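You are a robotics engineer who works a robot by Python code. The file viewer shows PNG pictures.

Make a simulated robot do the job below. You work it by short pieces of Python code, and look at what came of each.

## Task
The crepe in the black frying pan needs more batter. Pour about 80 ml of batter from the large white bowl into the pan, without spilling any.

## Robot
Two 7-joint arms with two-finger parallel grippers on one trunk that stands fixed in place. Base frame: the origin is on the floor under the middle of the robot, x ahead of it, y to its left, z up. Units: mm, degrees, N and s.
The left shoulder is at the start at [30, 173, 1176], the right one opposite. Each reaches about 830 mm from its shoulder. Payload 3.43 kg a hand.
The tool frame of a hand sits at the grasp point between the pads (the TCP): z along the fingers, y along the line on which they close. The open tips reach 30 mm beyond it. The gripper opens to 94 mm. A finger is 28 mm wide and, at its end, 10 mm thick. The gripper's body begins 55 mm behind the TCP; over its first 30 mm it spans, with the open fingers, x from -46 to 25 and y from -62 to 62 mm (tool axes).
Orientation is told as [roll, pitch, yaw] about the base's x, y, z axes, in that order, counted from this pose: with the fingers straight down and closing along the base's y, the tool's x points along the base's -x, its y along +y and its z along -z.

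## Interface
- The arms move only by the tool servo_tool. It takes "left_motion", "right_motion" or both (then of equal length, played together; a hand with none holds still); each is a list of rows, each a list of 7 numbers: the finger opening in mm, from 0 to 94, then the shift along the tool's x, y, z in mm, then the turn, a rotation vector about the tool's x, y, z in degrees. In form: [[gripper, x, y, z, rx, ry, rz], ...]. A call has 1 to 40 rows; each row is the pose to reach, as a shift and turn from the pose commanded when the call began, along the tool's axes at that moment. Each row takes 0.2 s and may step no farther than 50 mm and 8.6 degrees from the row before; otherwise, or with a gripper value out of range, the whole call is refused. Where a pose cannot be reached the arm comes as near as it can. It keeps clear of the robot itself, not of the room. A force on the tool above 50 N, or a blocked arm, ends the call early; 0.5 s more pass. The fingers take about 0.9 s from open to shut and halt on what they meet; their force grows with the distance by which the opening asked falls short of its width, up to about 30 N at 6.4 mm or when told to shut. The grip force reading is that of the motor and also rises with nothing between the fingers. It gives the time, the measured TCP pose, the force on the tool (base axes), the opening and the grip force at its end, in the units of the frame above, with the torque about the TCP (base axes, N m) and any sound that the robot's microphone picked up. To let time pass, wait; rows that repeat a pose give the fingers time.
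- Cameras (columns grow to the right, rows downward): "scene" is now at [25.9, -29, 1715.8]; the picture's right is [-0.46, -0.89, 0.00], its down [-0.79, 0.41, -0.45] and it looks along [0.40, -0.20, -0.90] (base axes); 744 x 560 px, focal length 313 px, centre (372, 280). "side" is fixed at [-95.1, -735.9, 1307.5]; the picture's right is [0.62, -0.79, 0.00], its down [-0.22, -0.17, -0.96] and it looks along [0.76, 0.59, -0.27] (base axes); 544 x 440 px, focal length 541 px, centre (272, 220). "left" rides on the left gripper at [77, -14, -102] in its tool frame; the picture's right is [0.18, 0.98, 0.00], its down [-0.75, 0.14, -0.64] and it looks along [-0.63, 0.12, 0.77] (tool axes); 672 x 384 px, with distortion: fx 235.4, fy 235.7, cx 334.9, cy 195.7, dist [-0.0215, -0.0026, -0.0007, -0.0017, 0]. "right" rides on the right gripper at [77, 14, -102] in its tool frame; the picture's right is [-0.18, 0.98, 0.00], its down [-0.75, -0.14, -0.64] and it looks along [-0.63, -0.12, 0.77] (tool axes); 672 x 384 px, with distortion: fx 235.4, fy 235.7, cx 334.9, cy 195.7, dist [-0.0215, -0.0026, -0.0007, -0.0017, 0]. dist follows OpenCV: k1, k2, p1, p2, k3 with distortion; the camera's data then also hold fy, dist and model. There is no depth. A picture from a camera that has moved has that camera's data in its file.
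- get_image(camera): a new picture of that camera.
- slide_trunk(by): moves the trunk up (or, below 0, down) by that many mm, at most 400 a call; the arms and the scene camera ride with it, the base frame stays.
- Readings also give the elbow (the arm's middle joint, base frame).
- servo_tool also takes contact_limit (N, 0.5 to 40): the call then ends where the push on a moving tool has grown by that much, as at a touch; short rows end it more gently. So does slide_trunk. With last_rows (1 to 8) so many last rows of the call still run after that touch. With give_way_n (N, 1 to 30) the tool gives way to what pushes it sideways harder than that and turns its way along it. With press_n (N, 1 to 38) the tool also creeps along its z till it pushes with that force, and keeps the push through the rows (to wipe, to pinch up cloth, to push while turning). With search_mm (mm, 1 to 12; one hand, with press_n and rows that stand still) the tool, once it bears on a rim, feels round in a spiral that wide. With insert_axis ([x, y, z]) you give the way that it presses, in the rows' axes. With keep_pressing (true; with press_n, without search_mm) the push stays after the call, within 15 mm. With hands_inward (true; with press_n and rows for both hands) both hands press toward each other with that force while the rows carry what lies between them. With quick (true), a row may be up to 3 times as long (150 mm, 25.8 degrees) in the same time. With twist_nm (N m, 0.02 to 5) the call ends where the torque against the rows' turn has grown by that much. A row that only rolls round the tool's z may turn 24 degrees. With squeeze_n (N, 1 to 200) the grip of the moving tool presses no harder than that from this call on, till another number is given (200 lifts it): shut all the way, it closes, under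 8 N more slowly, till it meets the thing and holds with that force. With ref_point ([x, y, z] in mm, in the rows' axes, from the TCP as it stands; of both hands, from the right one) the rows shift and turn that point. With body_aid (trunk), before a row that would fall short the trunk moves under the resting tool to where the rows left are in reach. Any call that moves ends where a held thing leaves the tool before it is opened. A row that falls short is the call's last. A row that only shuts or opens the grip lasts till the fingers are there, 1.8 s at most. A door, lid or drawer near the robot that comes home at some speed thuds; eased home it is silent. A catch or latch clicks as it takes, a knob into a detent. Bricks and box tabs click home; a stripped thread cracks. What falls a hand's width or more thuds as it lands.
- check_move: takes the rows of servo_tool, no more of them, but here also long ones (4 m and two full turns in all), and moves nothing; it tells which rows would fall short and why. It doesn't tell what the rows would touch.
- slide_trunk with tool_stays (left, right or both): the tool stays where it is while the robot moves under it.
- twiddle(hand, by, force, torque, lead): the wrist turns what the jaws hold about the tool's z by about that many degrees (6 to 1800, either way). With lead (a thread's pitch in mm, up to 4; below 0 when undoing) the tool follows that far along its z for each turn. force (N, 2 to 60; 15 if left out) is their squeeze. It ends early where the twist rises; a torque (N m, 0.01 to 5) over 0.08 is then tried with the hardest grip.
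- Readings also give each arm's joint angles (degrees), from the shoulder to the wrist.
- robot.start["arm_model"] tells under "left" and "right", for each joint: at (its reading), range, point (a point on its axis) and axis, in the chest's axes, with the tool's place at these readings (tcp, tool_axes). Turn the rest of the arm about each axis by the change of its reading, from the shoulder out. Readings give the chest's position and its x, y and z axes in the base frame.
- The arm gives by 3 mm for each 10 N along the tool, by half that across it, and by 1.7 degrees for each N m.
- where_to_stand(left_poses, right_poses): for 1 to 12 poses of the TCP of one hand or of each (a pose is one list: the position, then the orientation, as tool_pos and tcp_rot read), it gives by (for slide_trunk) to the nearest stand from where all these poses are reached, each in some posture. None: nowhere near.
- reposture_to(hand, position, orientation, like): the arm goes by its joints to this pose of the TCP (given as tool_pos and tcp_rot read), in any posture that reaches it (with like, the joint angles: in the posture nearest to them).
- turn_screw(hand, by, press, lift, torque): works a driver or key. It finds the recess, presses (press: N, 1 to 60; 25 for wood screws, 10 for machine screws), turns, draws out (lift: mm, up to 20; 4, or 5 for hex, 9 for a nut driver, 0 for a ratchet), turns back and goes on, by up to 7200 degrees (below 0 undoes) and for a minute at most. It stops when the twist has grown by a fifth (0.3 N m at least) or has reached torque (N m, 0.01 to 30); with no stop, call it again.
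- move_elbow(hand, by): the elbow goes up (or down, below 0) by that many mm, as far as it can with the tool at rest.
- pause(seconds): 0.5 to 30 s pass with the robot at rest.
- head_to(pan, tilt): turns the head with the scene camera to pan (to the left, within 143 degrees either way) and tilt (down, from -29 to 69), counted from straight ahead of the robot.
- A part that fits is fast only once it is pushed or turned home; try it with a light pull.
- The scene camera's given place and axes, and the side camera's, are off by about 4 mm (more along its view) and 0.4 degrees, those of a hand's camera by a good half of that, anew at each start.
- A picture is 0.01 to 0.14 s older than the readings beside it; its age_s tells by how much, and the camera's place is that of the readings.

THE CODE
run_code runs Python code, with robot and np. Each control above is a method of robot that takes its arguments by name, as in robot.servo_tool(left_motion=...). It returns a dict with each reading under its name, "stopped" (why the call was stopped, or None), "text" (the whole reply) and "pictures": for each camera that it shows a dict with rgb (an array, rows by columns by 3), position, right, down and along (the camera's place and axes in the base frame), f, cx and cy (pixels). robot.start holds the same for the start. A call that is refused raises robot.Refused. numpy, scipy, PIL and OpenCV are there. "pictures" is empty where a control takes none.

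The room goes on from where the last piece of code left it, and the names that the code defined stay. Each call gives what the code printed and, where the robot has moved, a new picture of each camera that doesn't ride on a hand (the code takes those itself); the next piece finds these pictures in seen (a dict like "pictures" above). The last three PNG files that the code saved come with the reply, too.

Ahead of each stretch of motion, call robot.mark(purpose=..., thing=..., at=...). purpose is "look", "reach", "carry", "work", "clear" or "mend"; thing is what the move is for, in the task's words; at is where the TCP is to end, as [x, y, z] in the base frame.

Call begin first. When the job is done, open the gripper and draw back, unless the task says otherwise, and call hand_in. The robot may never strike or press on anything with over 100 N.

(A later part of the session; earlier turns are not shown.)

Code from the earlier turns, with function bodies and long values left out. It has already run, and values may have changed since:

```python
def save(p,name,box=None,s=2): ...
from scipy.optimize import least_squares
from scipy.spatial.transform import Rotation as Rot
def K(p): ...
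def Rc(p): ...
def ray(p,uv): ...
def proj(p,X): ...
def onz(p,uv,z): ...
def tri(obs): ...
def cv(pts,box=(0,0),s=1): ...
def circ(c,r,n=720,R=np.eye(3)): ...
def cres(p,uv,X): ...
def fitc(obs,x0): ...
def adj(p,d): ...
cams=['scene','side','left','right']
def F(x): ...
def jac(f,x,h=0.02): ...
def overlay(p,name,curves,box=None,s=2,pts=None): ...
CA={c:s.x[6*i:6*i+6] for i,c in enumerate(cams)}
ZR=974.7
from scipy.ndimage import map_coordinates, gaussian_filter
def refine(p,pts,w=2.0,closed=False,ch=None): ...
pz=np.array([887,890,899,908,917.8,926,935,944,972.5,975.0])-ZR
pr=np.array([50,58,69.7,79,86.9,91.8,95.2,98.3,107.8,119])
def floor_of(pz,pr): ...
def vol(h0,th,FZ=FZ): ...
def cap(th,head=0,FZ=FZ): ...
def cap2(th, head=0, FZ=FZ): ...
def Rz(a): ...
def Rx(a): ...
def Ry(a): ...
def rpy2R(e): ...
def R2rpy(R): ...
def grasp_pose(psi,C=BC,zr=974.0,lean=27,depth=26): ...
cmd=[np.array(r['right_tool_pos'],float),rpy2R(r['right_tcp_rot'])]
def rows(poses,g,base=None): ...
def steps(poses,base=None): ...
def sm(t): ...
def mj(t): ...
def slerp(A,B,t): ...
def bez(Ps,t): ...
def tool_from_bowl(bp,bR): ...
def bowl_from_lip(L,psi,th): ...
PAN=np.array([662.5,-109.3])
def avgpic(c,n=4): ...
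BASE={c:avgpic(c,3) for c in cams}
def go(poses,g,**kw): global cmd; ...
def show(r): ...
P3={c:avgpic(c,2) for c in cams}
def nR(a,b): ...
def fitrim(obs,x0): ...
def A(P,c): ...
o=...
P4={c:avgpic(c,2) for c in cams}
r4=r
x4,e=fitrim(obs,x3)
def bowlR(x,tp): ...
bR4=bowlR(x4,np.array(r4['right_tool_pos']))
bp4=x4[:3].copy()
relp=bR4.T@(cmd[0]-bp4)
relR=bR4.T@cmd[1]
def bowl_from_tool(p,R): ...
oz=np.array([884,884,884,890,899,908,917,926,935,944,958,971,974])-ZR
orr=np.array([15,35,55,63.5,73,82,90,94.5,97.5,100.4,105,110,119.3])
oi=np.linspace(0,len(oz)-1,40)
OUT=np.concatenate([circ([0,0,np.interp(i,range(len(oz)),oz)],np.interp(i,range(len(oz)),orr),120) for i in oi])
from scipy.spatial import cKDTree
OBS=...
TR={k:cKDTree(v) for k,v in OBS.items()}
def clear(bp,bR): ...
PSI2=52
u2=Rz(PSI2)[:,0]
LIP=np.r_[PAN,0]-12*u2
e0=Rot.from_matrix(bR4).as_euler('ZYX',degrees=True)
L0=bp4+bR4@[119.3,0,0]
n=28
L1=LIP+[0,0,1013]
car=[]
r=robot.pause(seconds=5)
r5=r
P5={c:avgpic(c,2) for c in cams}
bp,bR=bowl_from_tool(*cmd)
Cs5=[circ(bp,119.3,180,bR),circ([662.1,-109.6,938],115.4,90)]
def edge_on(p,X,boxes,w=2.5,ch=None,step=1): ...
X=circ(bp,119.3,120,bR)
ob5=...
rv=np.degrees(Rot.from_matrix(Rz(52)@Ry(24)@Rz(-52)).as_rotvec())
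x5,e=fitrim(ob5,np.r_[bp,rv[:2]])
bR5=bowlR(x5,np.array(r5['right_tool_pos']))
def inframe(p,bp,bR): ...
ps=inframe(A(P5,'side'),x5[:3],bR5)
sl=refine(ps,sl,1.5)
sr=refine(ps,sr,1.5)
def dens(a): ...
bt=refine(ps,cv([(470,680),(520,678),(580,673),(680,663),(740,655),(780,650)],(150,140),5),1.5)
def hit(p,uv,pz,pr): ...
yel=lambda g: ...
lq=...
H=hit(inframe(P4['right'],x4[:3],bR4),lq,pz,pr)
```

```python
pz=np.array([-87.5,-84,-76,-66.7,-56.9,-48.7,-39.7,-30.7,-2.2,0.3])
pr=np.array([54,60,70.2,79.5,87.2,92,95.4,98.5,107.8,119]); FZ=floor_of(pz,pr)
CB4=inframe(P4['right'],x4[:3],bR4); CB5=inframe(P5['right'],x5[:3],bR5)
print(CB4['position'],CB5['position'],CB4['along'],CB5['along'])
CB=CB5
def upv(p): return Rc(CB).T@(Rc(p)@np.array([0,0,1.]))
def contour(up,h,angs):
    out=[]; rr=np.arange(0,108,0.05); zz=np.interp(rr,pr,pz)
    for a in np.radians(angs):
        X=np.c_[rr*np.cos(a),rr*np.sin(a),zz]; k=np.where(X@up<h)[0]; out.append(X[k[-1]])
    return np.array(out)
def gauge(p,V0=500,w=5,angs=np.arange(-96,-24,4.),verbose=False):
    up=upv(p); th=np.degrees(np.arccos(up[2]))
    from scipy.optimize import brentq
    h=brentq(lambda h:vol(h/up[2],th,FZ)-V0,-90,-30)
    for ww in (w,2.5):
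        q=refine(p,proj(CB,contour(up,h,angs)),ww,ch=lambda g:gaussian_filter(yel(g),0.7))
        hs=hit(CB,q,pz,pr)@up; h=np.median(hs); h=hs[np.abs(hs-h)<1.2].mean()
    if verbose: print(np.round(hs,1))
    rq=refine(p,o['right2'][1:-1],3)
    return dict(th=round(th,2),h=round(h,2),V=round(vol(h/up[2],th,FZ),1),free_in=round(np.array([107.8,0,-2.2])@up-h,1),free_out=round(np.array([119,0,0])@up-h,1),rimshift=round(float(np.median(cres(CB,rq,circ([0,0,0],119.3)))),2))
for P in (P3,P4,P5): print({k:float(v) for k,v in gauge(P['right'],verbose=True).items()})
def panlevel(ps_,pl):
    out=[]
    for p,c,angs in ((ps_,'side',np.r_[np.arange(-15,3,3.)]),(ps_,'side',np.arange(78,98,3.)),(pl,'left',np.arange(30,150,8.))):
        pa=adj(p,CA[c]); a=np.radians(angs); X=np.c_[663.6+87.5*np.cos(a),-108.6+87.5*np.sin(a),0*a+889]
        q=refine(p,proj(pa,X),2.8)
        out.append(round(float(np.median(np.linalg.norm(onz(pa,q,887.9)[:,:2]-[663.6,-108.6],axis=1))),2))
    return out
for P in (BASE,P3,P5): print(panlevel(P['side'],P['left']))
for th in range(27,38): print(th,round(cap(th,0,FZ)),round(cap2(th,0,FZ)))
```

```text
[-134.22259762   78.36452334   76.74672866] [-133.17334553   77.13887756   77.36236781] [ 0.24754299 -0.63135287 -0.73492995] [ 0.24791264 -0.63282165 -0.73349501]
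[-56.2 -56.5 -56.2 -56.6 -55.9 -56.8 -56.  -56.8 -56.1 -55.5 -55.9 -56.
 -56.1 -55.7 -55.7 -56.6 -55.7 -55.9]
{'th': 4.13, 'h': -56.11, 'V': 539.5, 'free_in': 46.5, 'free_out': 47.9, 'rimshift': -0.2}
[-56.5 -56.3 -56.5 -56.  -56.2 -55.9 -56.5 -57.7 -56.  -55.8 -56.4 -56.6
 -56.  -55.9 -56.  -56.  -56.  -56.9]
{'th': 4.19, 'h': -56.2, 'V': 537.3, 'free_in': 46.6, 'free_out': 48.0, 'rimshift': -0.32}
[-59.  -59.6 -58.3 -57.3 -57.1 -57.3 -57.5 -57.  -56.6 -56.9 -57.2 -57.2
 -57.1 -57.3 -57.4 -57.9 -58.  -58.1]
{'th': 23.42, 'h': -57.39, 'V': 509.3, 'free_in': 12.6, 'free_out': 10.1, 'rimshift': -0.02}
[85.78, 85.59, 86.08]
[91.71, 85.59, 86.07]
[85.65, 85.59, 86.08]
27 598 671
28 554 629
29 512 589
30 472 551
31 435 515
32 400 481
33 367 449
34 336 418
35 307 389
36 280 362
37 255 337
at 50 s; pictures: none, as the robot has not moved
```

```python
st={'th':24.,'z':1013.}
def tip(th,z,n):
    ps=[tool_from_bowl(*bowl_from_lip(LIP+[0,0,st['z']+(z-st['z'])*sm(i/n)],PSI2,st['th']+(th-st['th'])*sm(i/n))) for i in range(1,n+1)]
    robot.mark(purpose='work',thing='pour batter from the large white bowl into the pan',at=[float(v) for v in ps[-1][0]])
    r=go(ps,0); st.update(th=th,z=z); return r
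LOG=[]
def look(V0=500,wait=3,pics=True):
    r=robot.pause(seconds=wait)
    P={c:avgpic(c,2 if c=='right' else 1) for c in ['right','left','side']}
    g={k:float(v) for k,v in gauge(P['right'],V0,angs=np.arange(-100,-36,3.)).items()}
    print('t',r['time'],'cmd',st,'rot',r['right_tcp_rot'],'F',r['right_mean force'],g,panlevel(P['side'],P['left']),[l for l in r['text'].split('\n') if 'sound' in l or 'heard' in l])
    LOG.append((r,P,g))
    if pics:
        save(P['right'],'o1.png',(300,0,672,230),3); save(P['left'],'o2.png',(230,110,350,230),7); save(P['side'],'o3.png',(180,230,340,330),6)
    return P
r=tip(29,1003,10); P6=look(505,4)
```

```text
t 56.2 cmd {'th': 29, 'z': 1003} rot [2.3, -0.6, -42.3] F [0.0, 0.0, -6.18] {'th': 28.44, 'h': -58.1, 'V': 495.5, 'free_in': 4.8, 'free_out': 1.4, 'rimshift': 0.25} [85.43, 85.59, 86.04] []
at 56 s; pictures: scene, side, o1.png, o2.png, o3.png
```

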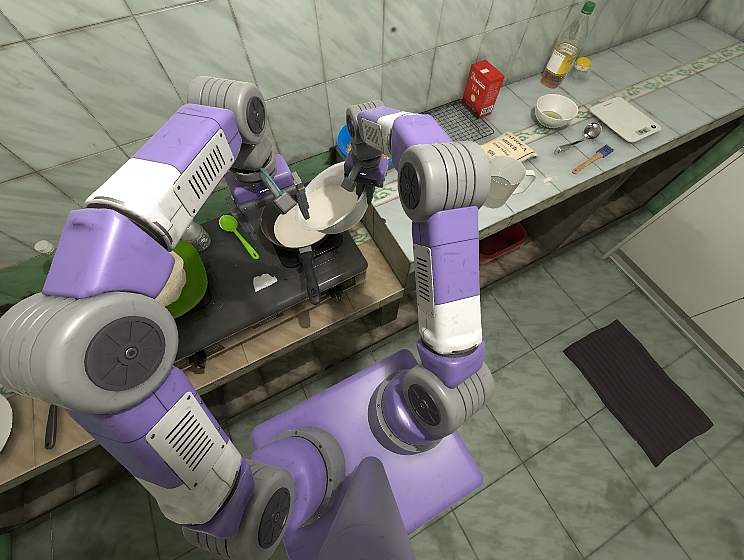

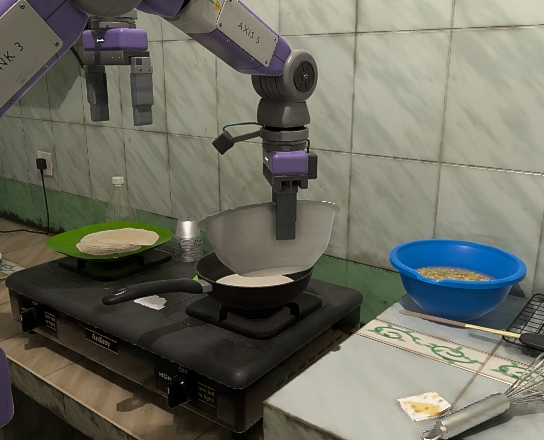

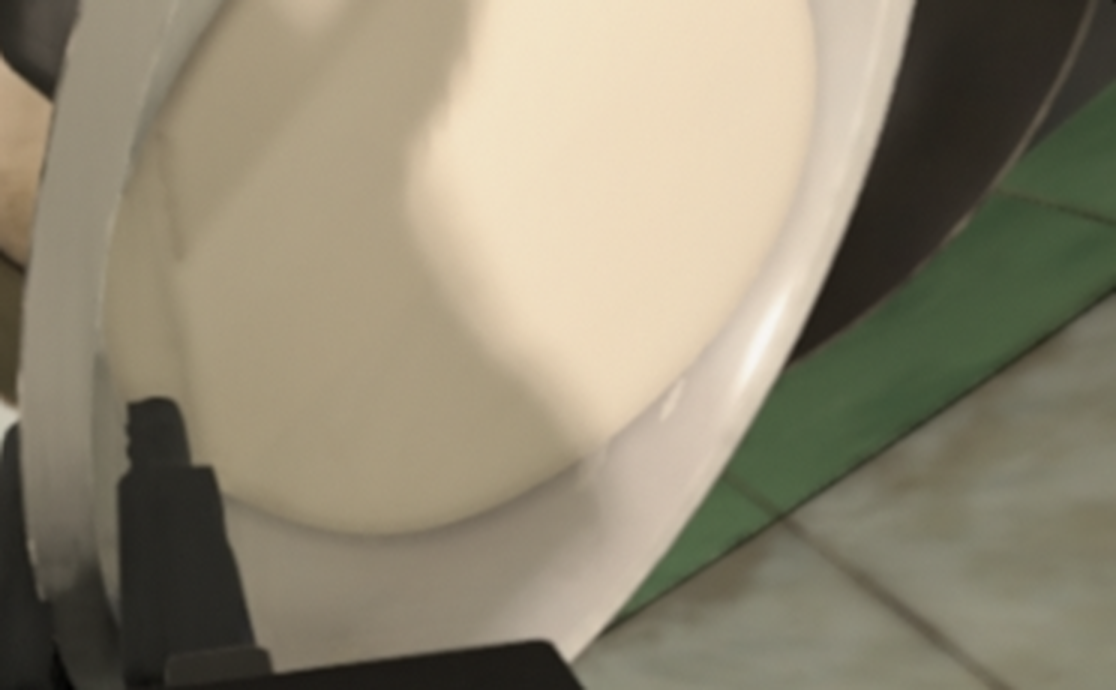

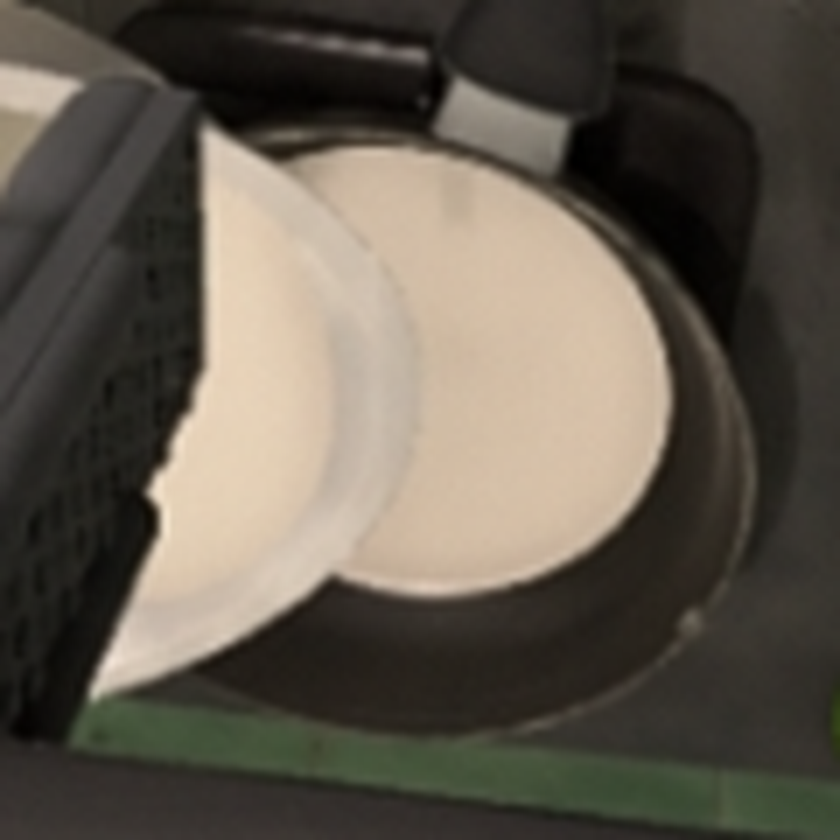

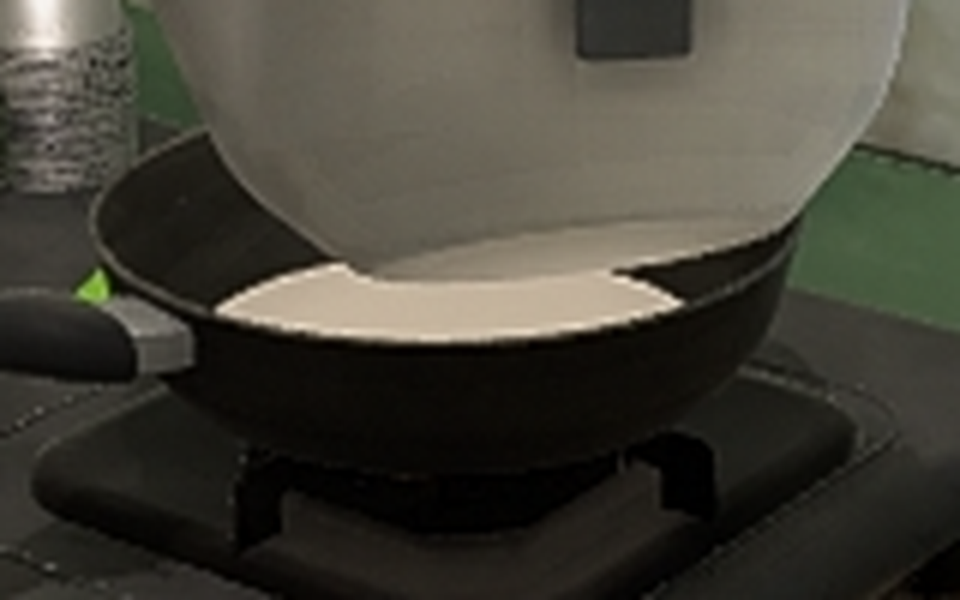

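```python
r=tip(31.5,999,7); P7=look(490,1.5)
```

```text
t 59.8 cmd {'th': 31.5, 'z': 999} rot [-0.2, -0.6, -42.2] F [0.1, -0.08, -5.78] {'th': 30.94, 'h': -58.41, 'V': 492.2, 'free_in': 1.1, 'free_out': -2.7, 'rimshift': 0.5} [89.67, 78.28, 87.06] []
at 61 s; pictures: scene, side, o1.png, o2.png, o3.png
```

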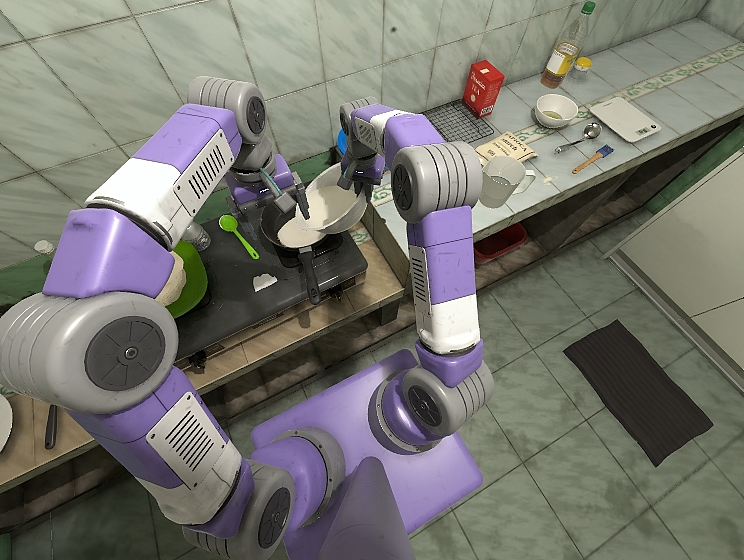

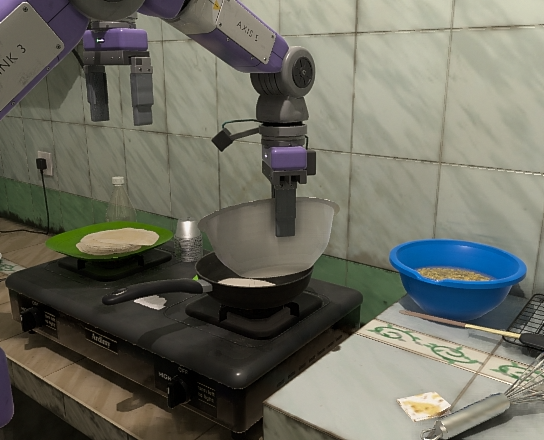

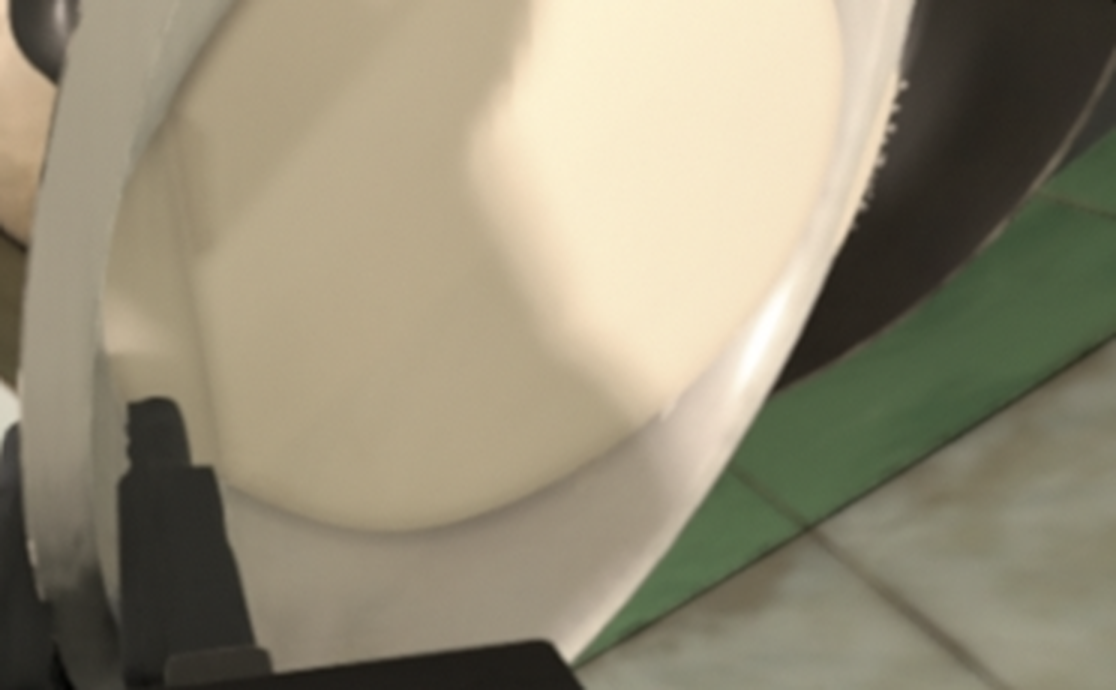

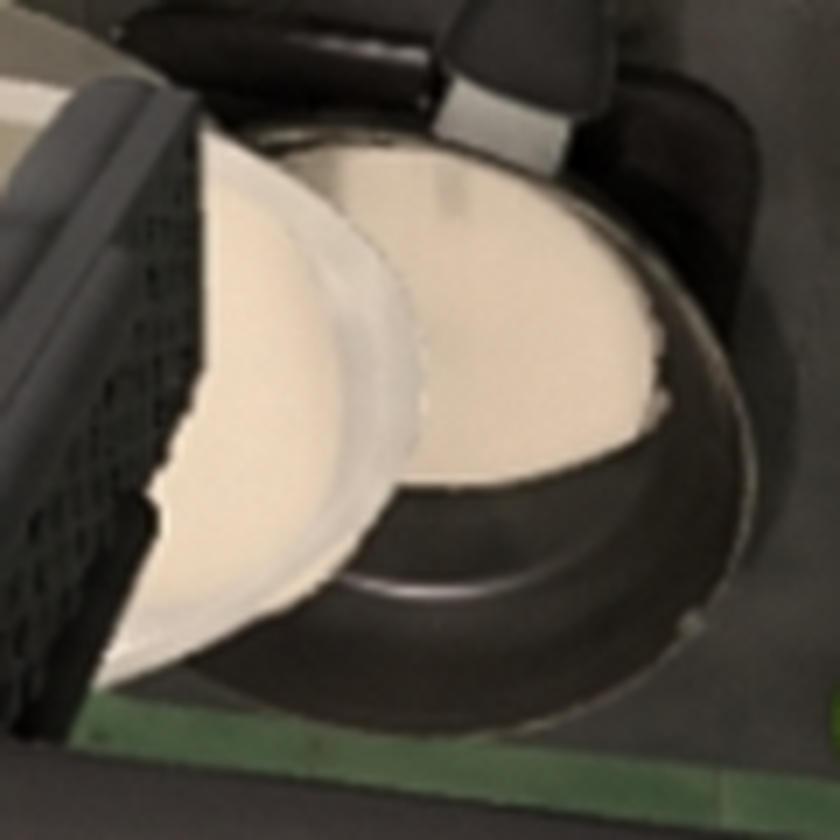

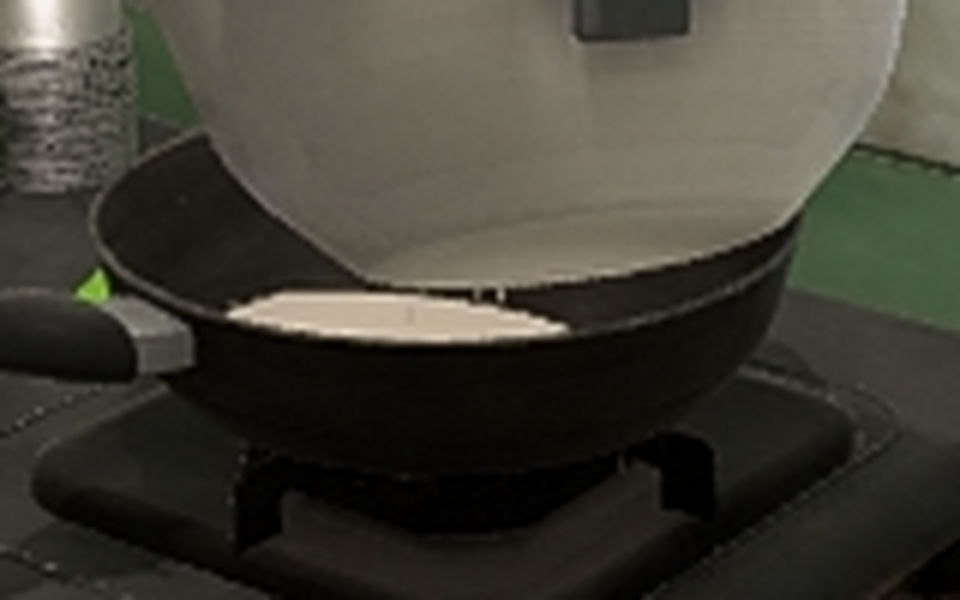

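```python
P8=look(485,2)
```

```text
t 67.7 cmd {'th': 31.5, 'z': 999} rot [-0.2, -0.6, -42.2] F [-0.26, -0.02, -5.86] {'th': 30.92, 'h': -58.79, 'V': 483.5, 'free_in': 1.5, 'free_out': -2.3, 'rimshift': 0.5} [90.1, 78.28, 81.59] []
at 69 s; pictures: scene, side, o1.png, o2.png, o3.png
```

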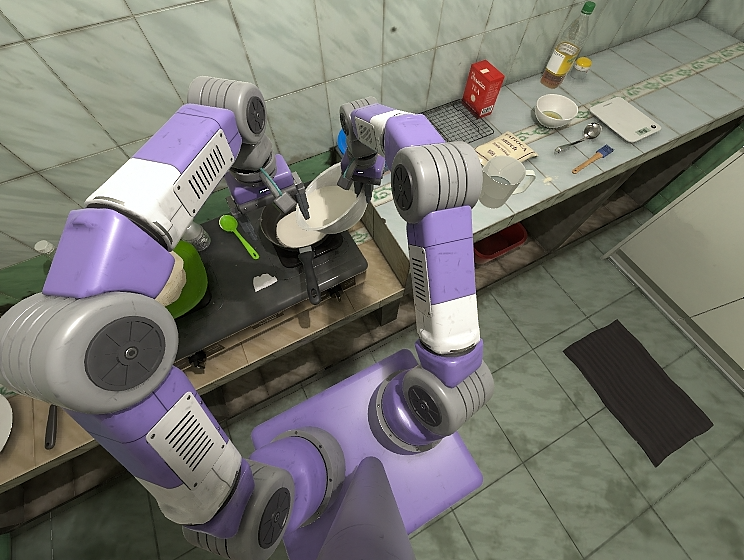

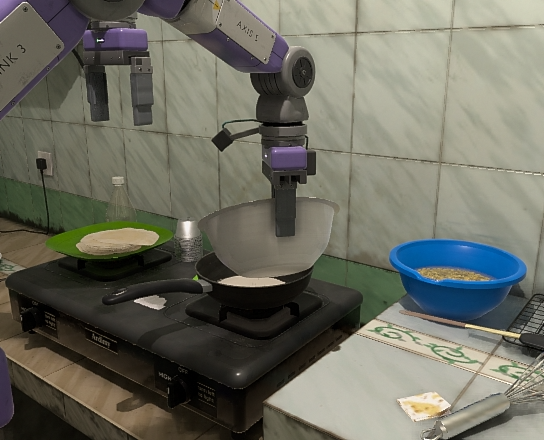

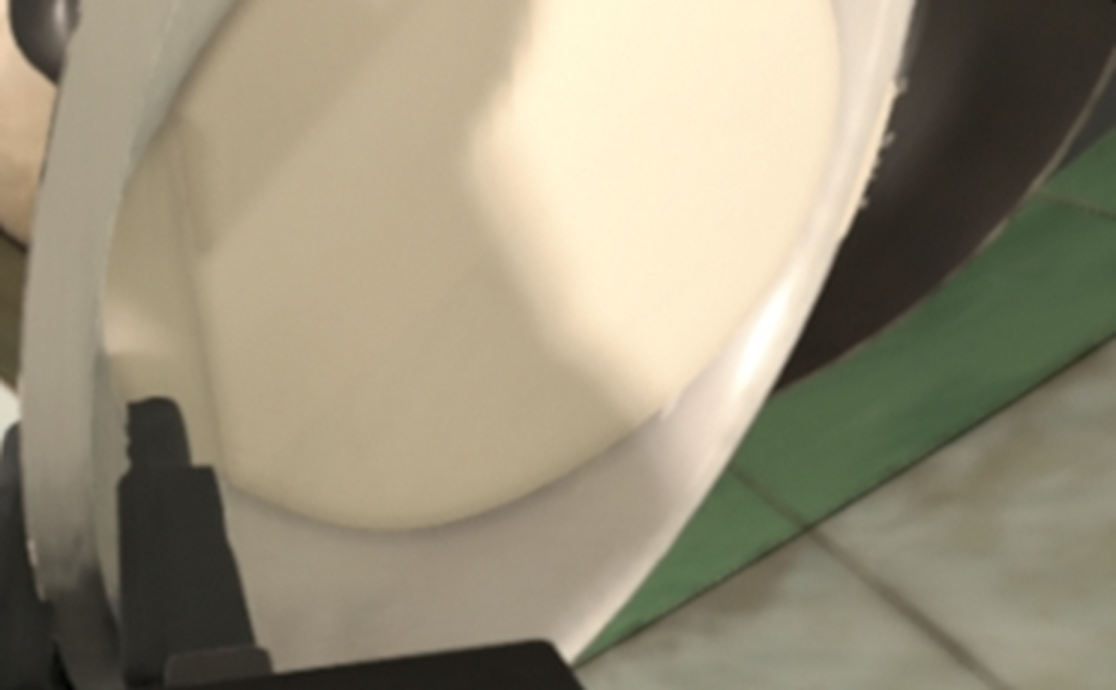

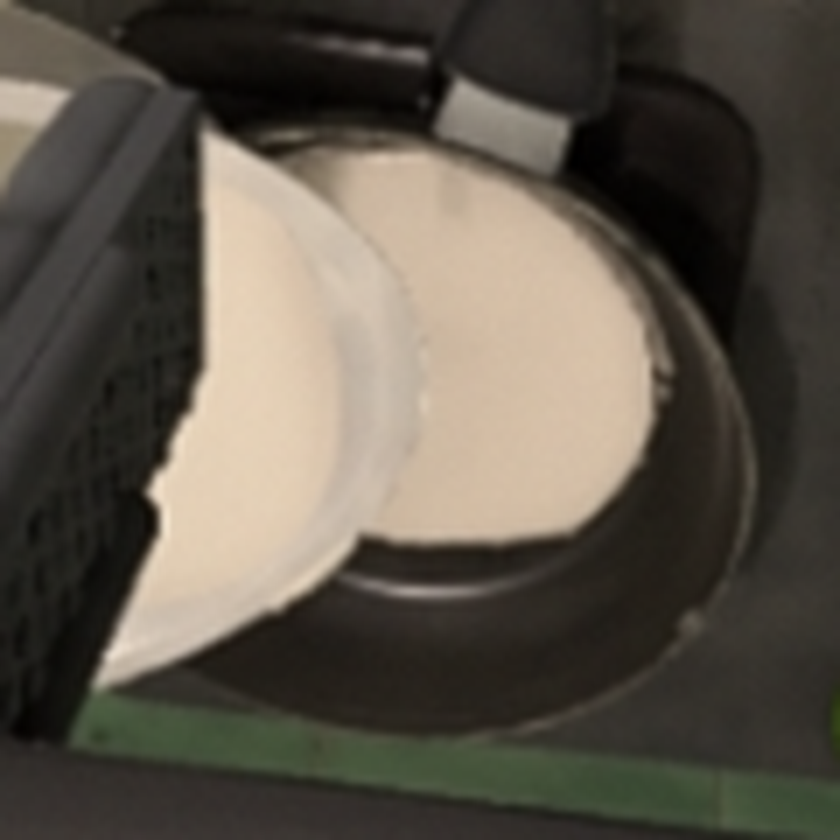

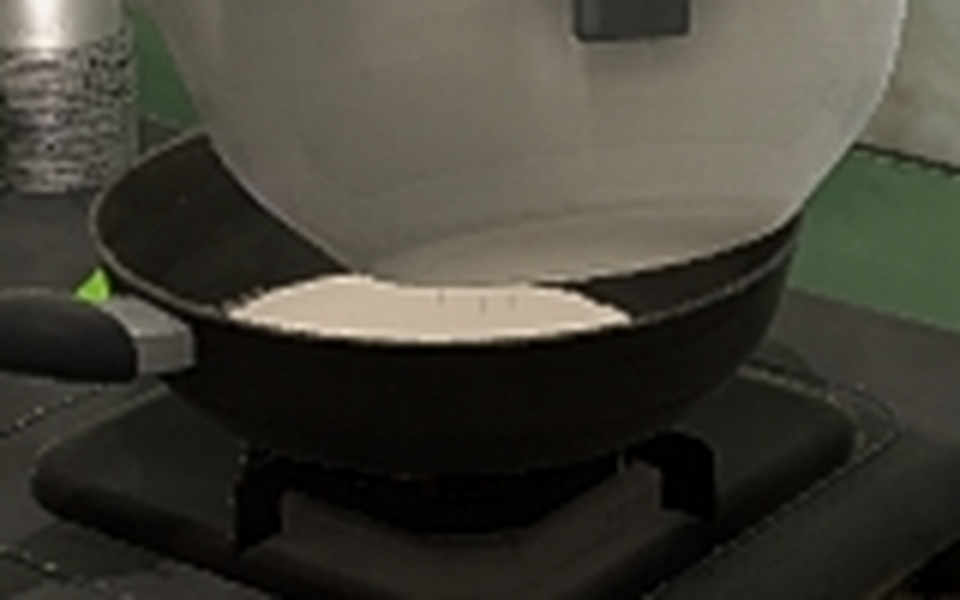

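```python
st['s']=0.
def tip(th,z,n,s=None):
    s=st['s'] if s is None else s
    ps=[tool_from_bowl(*bowl_from_lip(LIP+u2*(st['s']+(s-st['s'])*sm(i/n))+[0,0,st['z']+(z-st['z'])*sm(i/n)],PSI2,st['th']+(th-st['th'])*sm(i/n))) for i in range(1,n+1)]
    robot.mark(purpose='work',thing='pour batter from the large white bowl into the pan',at=[float(v) for v in ps[-1][0]])
    r=go(ps,0); st.update(th=th,z=z,s=s); return r
r=tip(34.1,997,8,12); t0=r['time']; V=470; TRK=[]; Fs=[]
for k in range(22):
    p=robot.get_image(camera='right')['pictures']['right']
    try: g=gauge(p,V-3,w=4,angs=np.arange(-100,-36,3.)); V=float(g['V'])
    except Exception as ex: print('gauge failed',ex); break
    TRK.append((r['time'],p,g)); print(r['time'],V,float(g['th']),float(g['free_out']),float(g['rimshift']),r.get('right_mean force'))
    if not V>419 or r['time']-t0>22 or (len(Fs)>=3 and np.mean(Fs[-3:])>-5.1): break
    if k==1: Pm={c:avgpic(c,1) for c in ['side','left']}
    r=robot.pause(seconds=0.8 if V>428 else 0.5); Fs.append(r['right_mean force'][2])
r=tip(29,1003,5)
P9=look(415,6,pics=False); P9=look(415,6)
save(Pm['side'],'o3.png',(180,230,340,330),6)
```

```text
72.1 409.9 33.69 -3.5 0.7 None
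t 79.4 cmd {'th': 29, 'z': 1003, 's': 12} rot [2.0, -0.5, -42.1] F [0.02, -0.01, -5.5] {'th': 28.61, 'h': -60.5, 'V': 442.3, 'free_in': 7.0, 'free_out': 3.5, 'rimshift': 0.25} [93.53, 93.04, 89.57] []
t 85.4 cmd {'th': 29, 'z': 1003, 's': 12} rot [2.0, -0.5, -42.1] F [0.05, -0.05, -5.53] {'th': 28.61, 'h': -60.69, 'V': 438.3, 'free_in': 7.2, 'free_out': 3.7, 'rimshift': 0.3} [93.53, 93.04, 89.44] []
Traceback (most recent call last):
  File "code20", line 19, in <module>
    save(Pm['side'],'o3.png',(180,230,340,330),6)
         ^^
NameError: name 'Pm' is not defined
at 85 s; pictures: scene, side, o1.png, o2.png, o3.png
```

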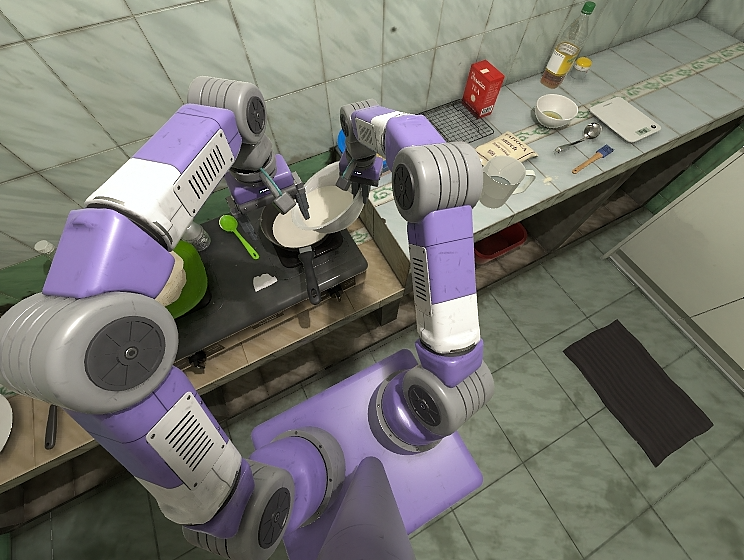

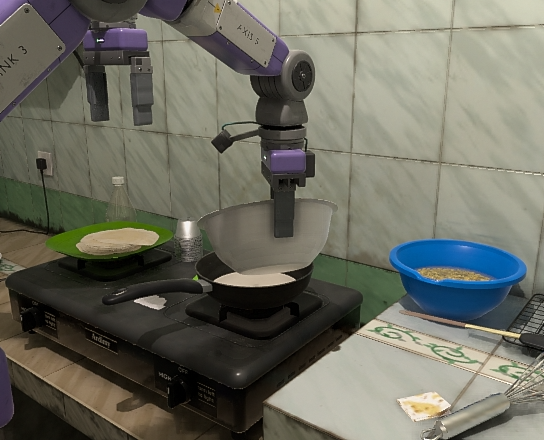

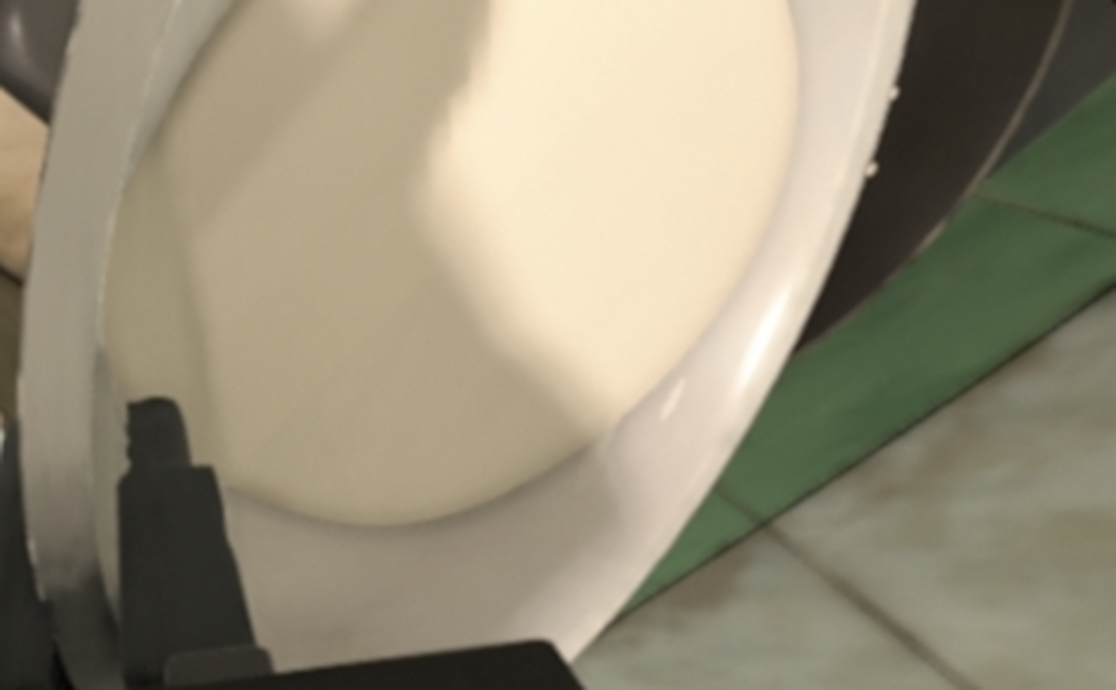

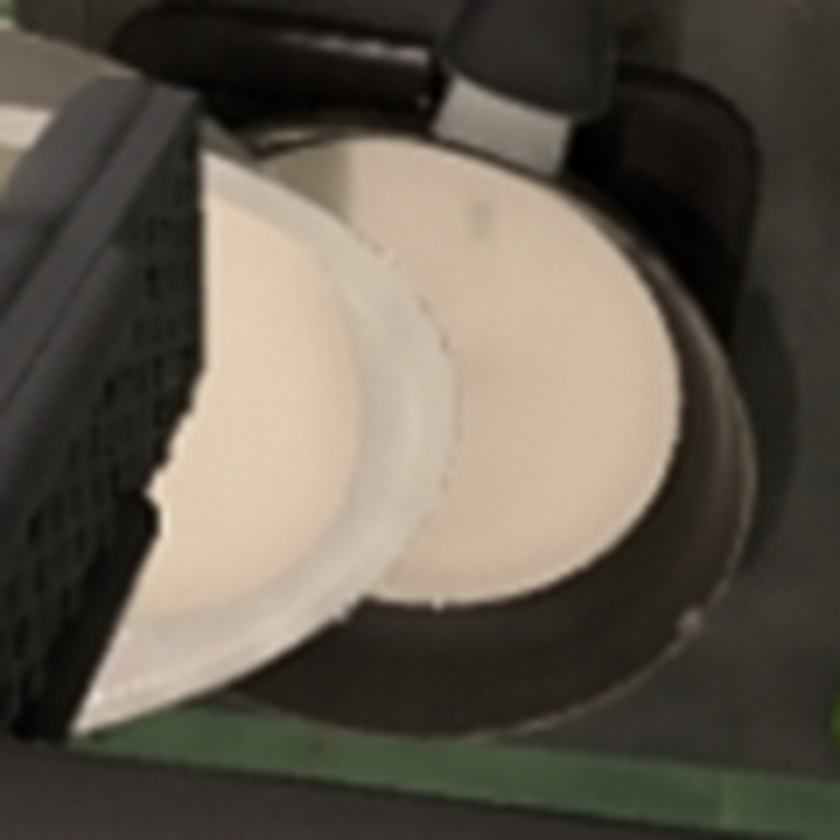

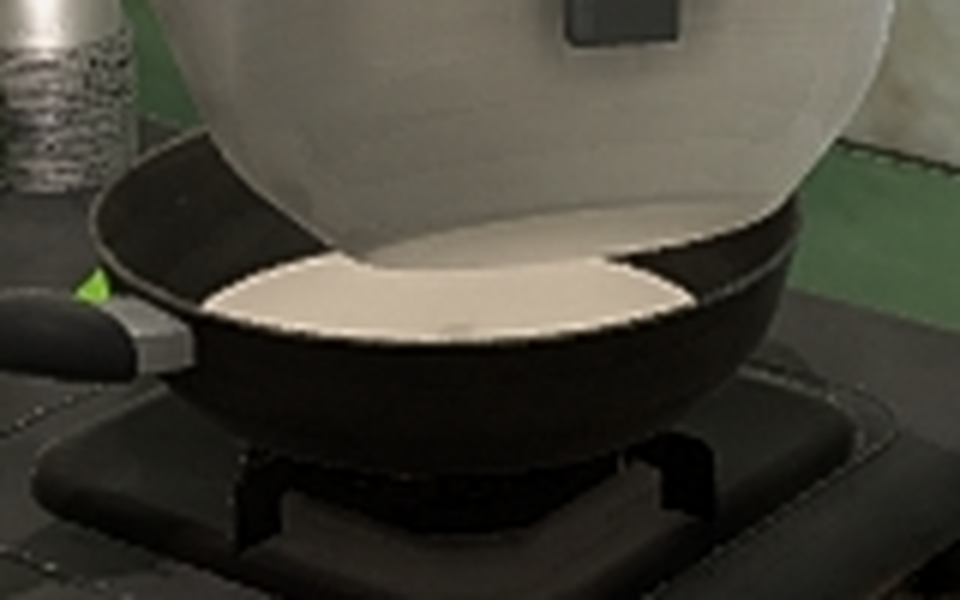

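```python
p=TRK[0][1]; print(p['age_s'])
print({k:float(v) for k,v in gauge(p,467,w=4,angs=np.arange(-100,-36,3.),verbose=True).items()})
up=upv(p); q=dict(CB); q['rgb']=p['rgb']
overlay(q,'o1.png',[contour(up,h,np.arange(-110,30,4.)) for h in (-60,-62.5)],(300,0,672,230),3.5)
def backedge(p):
    up=upv(p); th=np.degrees(np.arccos(up[2])); g=gaussian_filter(np.asarray(p['rgb'],float).mean(2),0.8)
    xs=np.arange(-30,30,.25); out=[]
    for y in (-36,-30,-24,-18,-12):
        pr_=0
        for dy in (-3,-2,-1,0,1,2,3):
            q=proj(CB,np.c_[xs,0*xs+y+dy,0*xs-87.5]); pr_=pr_+map_coordinates(g,[q[:,1],q[:,0]],order=3)
        out.append(xs[np.argmax(np.gradient(pr_))])
    x=np.median(out); h=np.array([x,-24,-87.5])@up
    return np.round(out,1),round(float(h),2),round(float(vol(h/up[2],th,FZ)),1)
for r_,P,g in LOG: print(r_['time'],g['V'],backedge(P['right']))
print('flow',backedge(p))
def panfit(P,r0,z0):
    ob=[]
    for c,angs in (('side',np.arange(-15,3,2.)),('side',np.arange(78,98,2.)),('left',np.arange(20,150,5.))):
        pa=adj(P[c],CA[c]); a=np.radians(angs); X=np.c_[663.6+r0*np.cos(a),-108.6+r0*np.sin(a),0*a+z0]
        ob.append((pa,refine(pa,proj(pa,X),2)))
    f=lambda x: np.concatenate([cres(p,uv,circ([663.6,-108.6,x[1]],x[0])) for p,uv in ob])
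    return least_squares(f,[r0,z0],jac=lambda x:jac(f,x),loss='soft_l1',f_scale=.2).x
a0=panfit(P6,86,887.7); a1=panfit(P9,89,890.3); print(a0,a1,np.pi*((a0[0]+a1[0])/2)**2*(a1[1]-a0[1])/1000)
```

```text
0.048
[-63.  -63.  -63.5 -63.9 -63.6 -63.1 -63.5 -63.  -62.4 -63.9 -62.2 -62.
 -61.9 -61.5 -61.8 -61.6 -61.7 -61.6 -63.7 -61.2 -62.8 -61.7]
{'th': 33.69, 'h': -62.51, 'V': 409.9, 'free_in': 0.9, 'free_out': -3.5, 'rimshift': 0.7}
56.2 495.5 (array([-30., -30., -30., -30., -30.]), -62.69, 396.2)
59.8 492.2 (array([-26., -26., -26., -26., -26.]), -61.79, 418.5)
67.7 483.5 (array([-25.2, -25. , -25. , -25.2, -25.2]), -62.19, 410.2)
79.4 442.3 (array([-25. , -25. , -26.2, -26.5, -26. ]), -64.45, 361.1)
85.4 438.3 (array([-24.8, -25.2, -25.5, -26.5, -25.8]), -64.69, 356.5)
flow (array([-12.2, -13.2, -13.5, -13.8, -14.2]), -65.33, 353.4)
[ 86.17486025 887.62335636] [ 89.46488101 890.09672867] 59.927333334753776
at 85 s; pictures: o1.png
```

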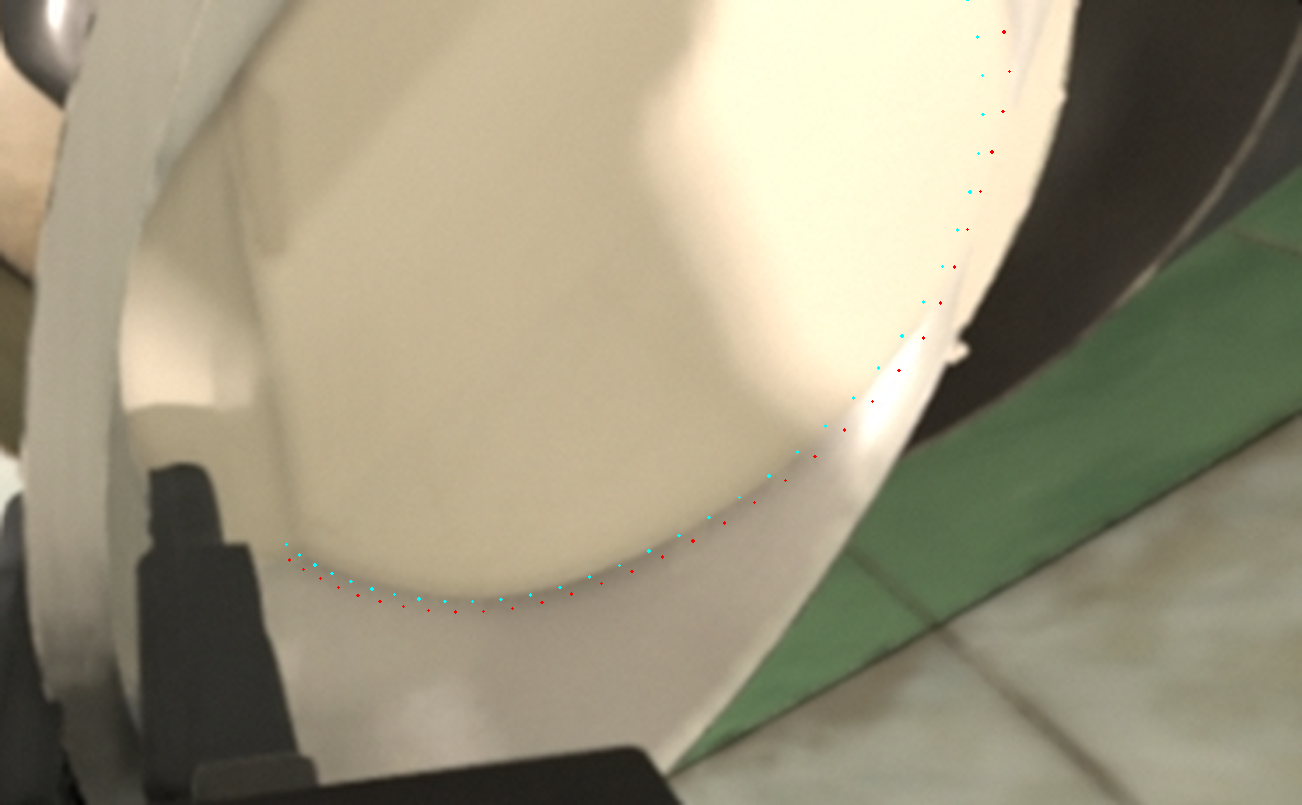

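```python
r=tip(33.25,998,9); t0=r['time']; Vs=[]; V=428; bumped=False
for k in range(14):
    r=robot.pause(seconds=1.0)
    p=robot.get_image(camera='right')['pictures']['right']
    try:
        g=gauge(p,V,w=4,angs=np.arange(-100,-36,3.)); V=float(g['V']); b=backedge(p)[2]
    except Exception as ex: print('gauge failed',ex); break
    est=59+((440.3-V)+(358.8-b))/2; Vs.append(est)
    TRK.append((r['time'],p,g)); print(r['time'],V,b,round(est,1),float(g['th']),float(g['free_out']),r.get('right_mean force'))
    if len(Vs)>=3 and np.mean(Vs[-2:])>=80: break
    if len(Vs)>=2 and min(Vs[-2:])>=88: break
    if k==6 and np.mean(Vs[-2:])<73: r=tip(33.55,998,2)
r=tip(29,1003,6)
P10=look(418,6,pics=False); P10=look(418,6)
a1=panfit(P10,90,891); print(a0,a1,np.pi*((a0[0]+a1[0])/2)**2*(a1[1]-a0[1])/1000, backedge(P10['right']))
```

```text
88.6 429.1 357.2 65.4 32.36 -2.3 [0.0, -0.27, -5.5]
91.6 434.9 356.9 62.7 32.35 -2.5 [-0.12, -0.01, -5.63]
94.9 428.7 354.4 67.0 32.35 -2.2 [0.24, -0.13, -5.17]
98.4 429.8 354.3 66.5 32.35 -2.3 [-0.15, -0.31, -5.34]
101.4 426.4 354.3 68.2 32.35 -2.1 [-0.02, -0.31, -5.31]
104.7 419.4 354.2 71.8 32.35 -1.8 [0.16, -0.24, -5.14]
108.2 424.8 349.1 71.6 32.35 -2.0 [-0.13, 0.18, -5.17]
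110.6 415.1 345.9 78.1 32.87 -2.4 [-0.14, -0.13, -5.28]
113.7 404.3 345.9 83.5 32.87 -1.9 [-0.2, -0.06, -5.15]
t 121.7 cmd {'th': 29, 'z': 1003, 's': 12} rot [2.2, -0.5, -42.2] F [-0.02, -0.07, -5.29] {'th': 28.66, 'h': -61.96, 'V': 411.6, 'free_in': 8.3, 'free_out': 4.9, 'rimshift': 0.2} [96.15, 95.95, 90.78] []
t 127.7 cmd {'th': 29, 'z': 1003, 's': 12} rot [2.2, -0.5, -42.2] F [-0.04, -0.14, -5.12] {'th': 28.66, 'h': -62.02, 'V': 410.2, 'free_in': 8.4, 'free_out': 5.0, 'rimshift': 0.1} [96.15, 95.95, 90.77] []
[ 86.17486025 887.62335636] [ 90.35845125 891.16085376] 86.58433904997949 (array([-23.2, -24.2, -24.5, -24.5, -24.2]), -65.21, 346.6)
at 128 s; pictures: scene, side, o1.png, o2.png, o3.png
```

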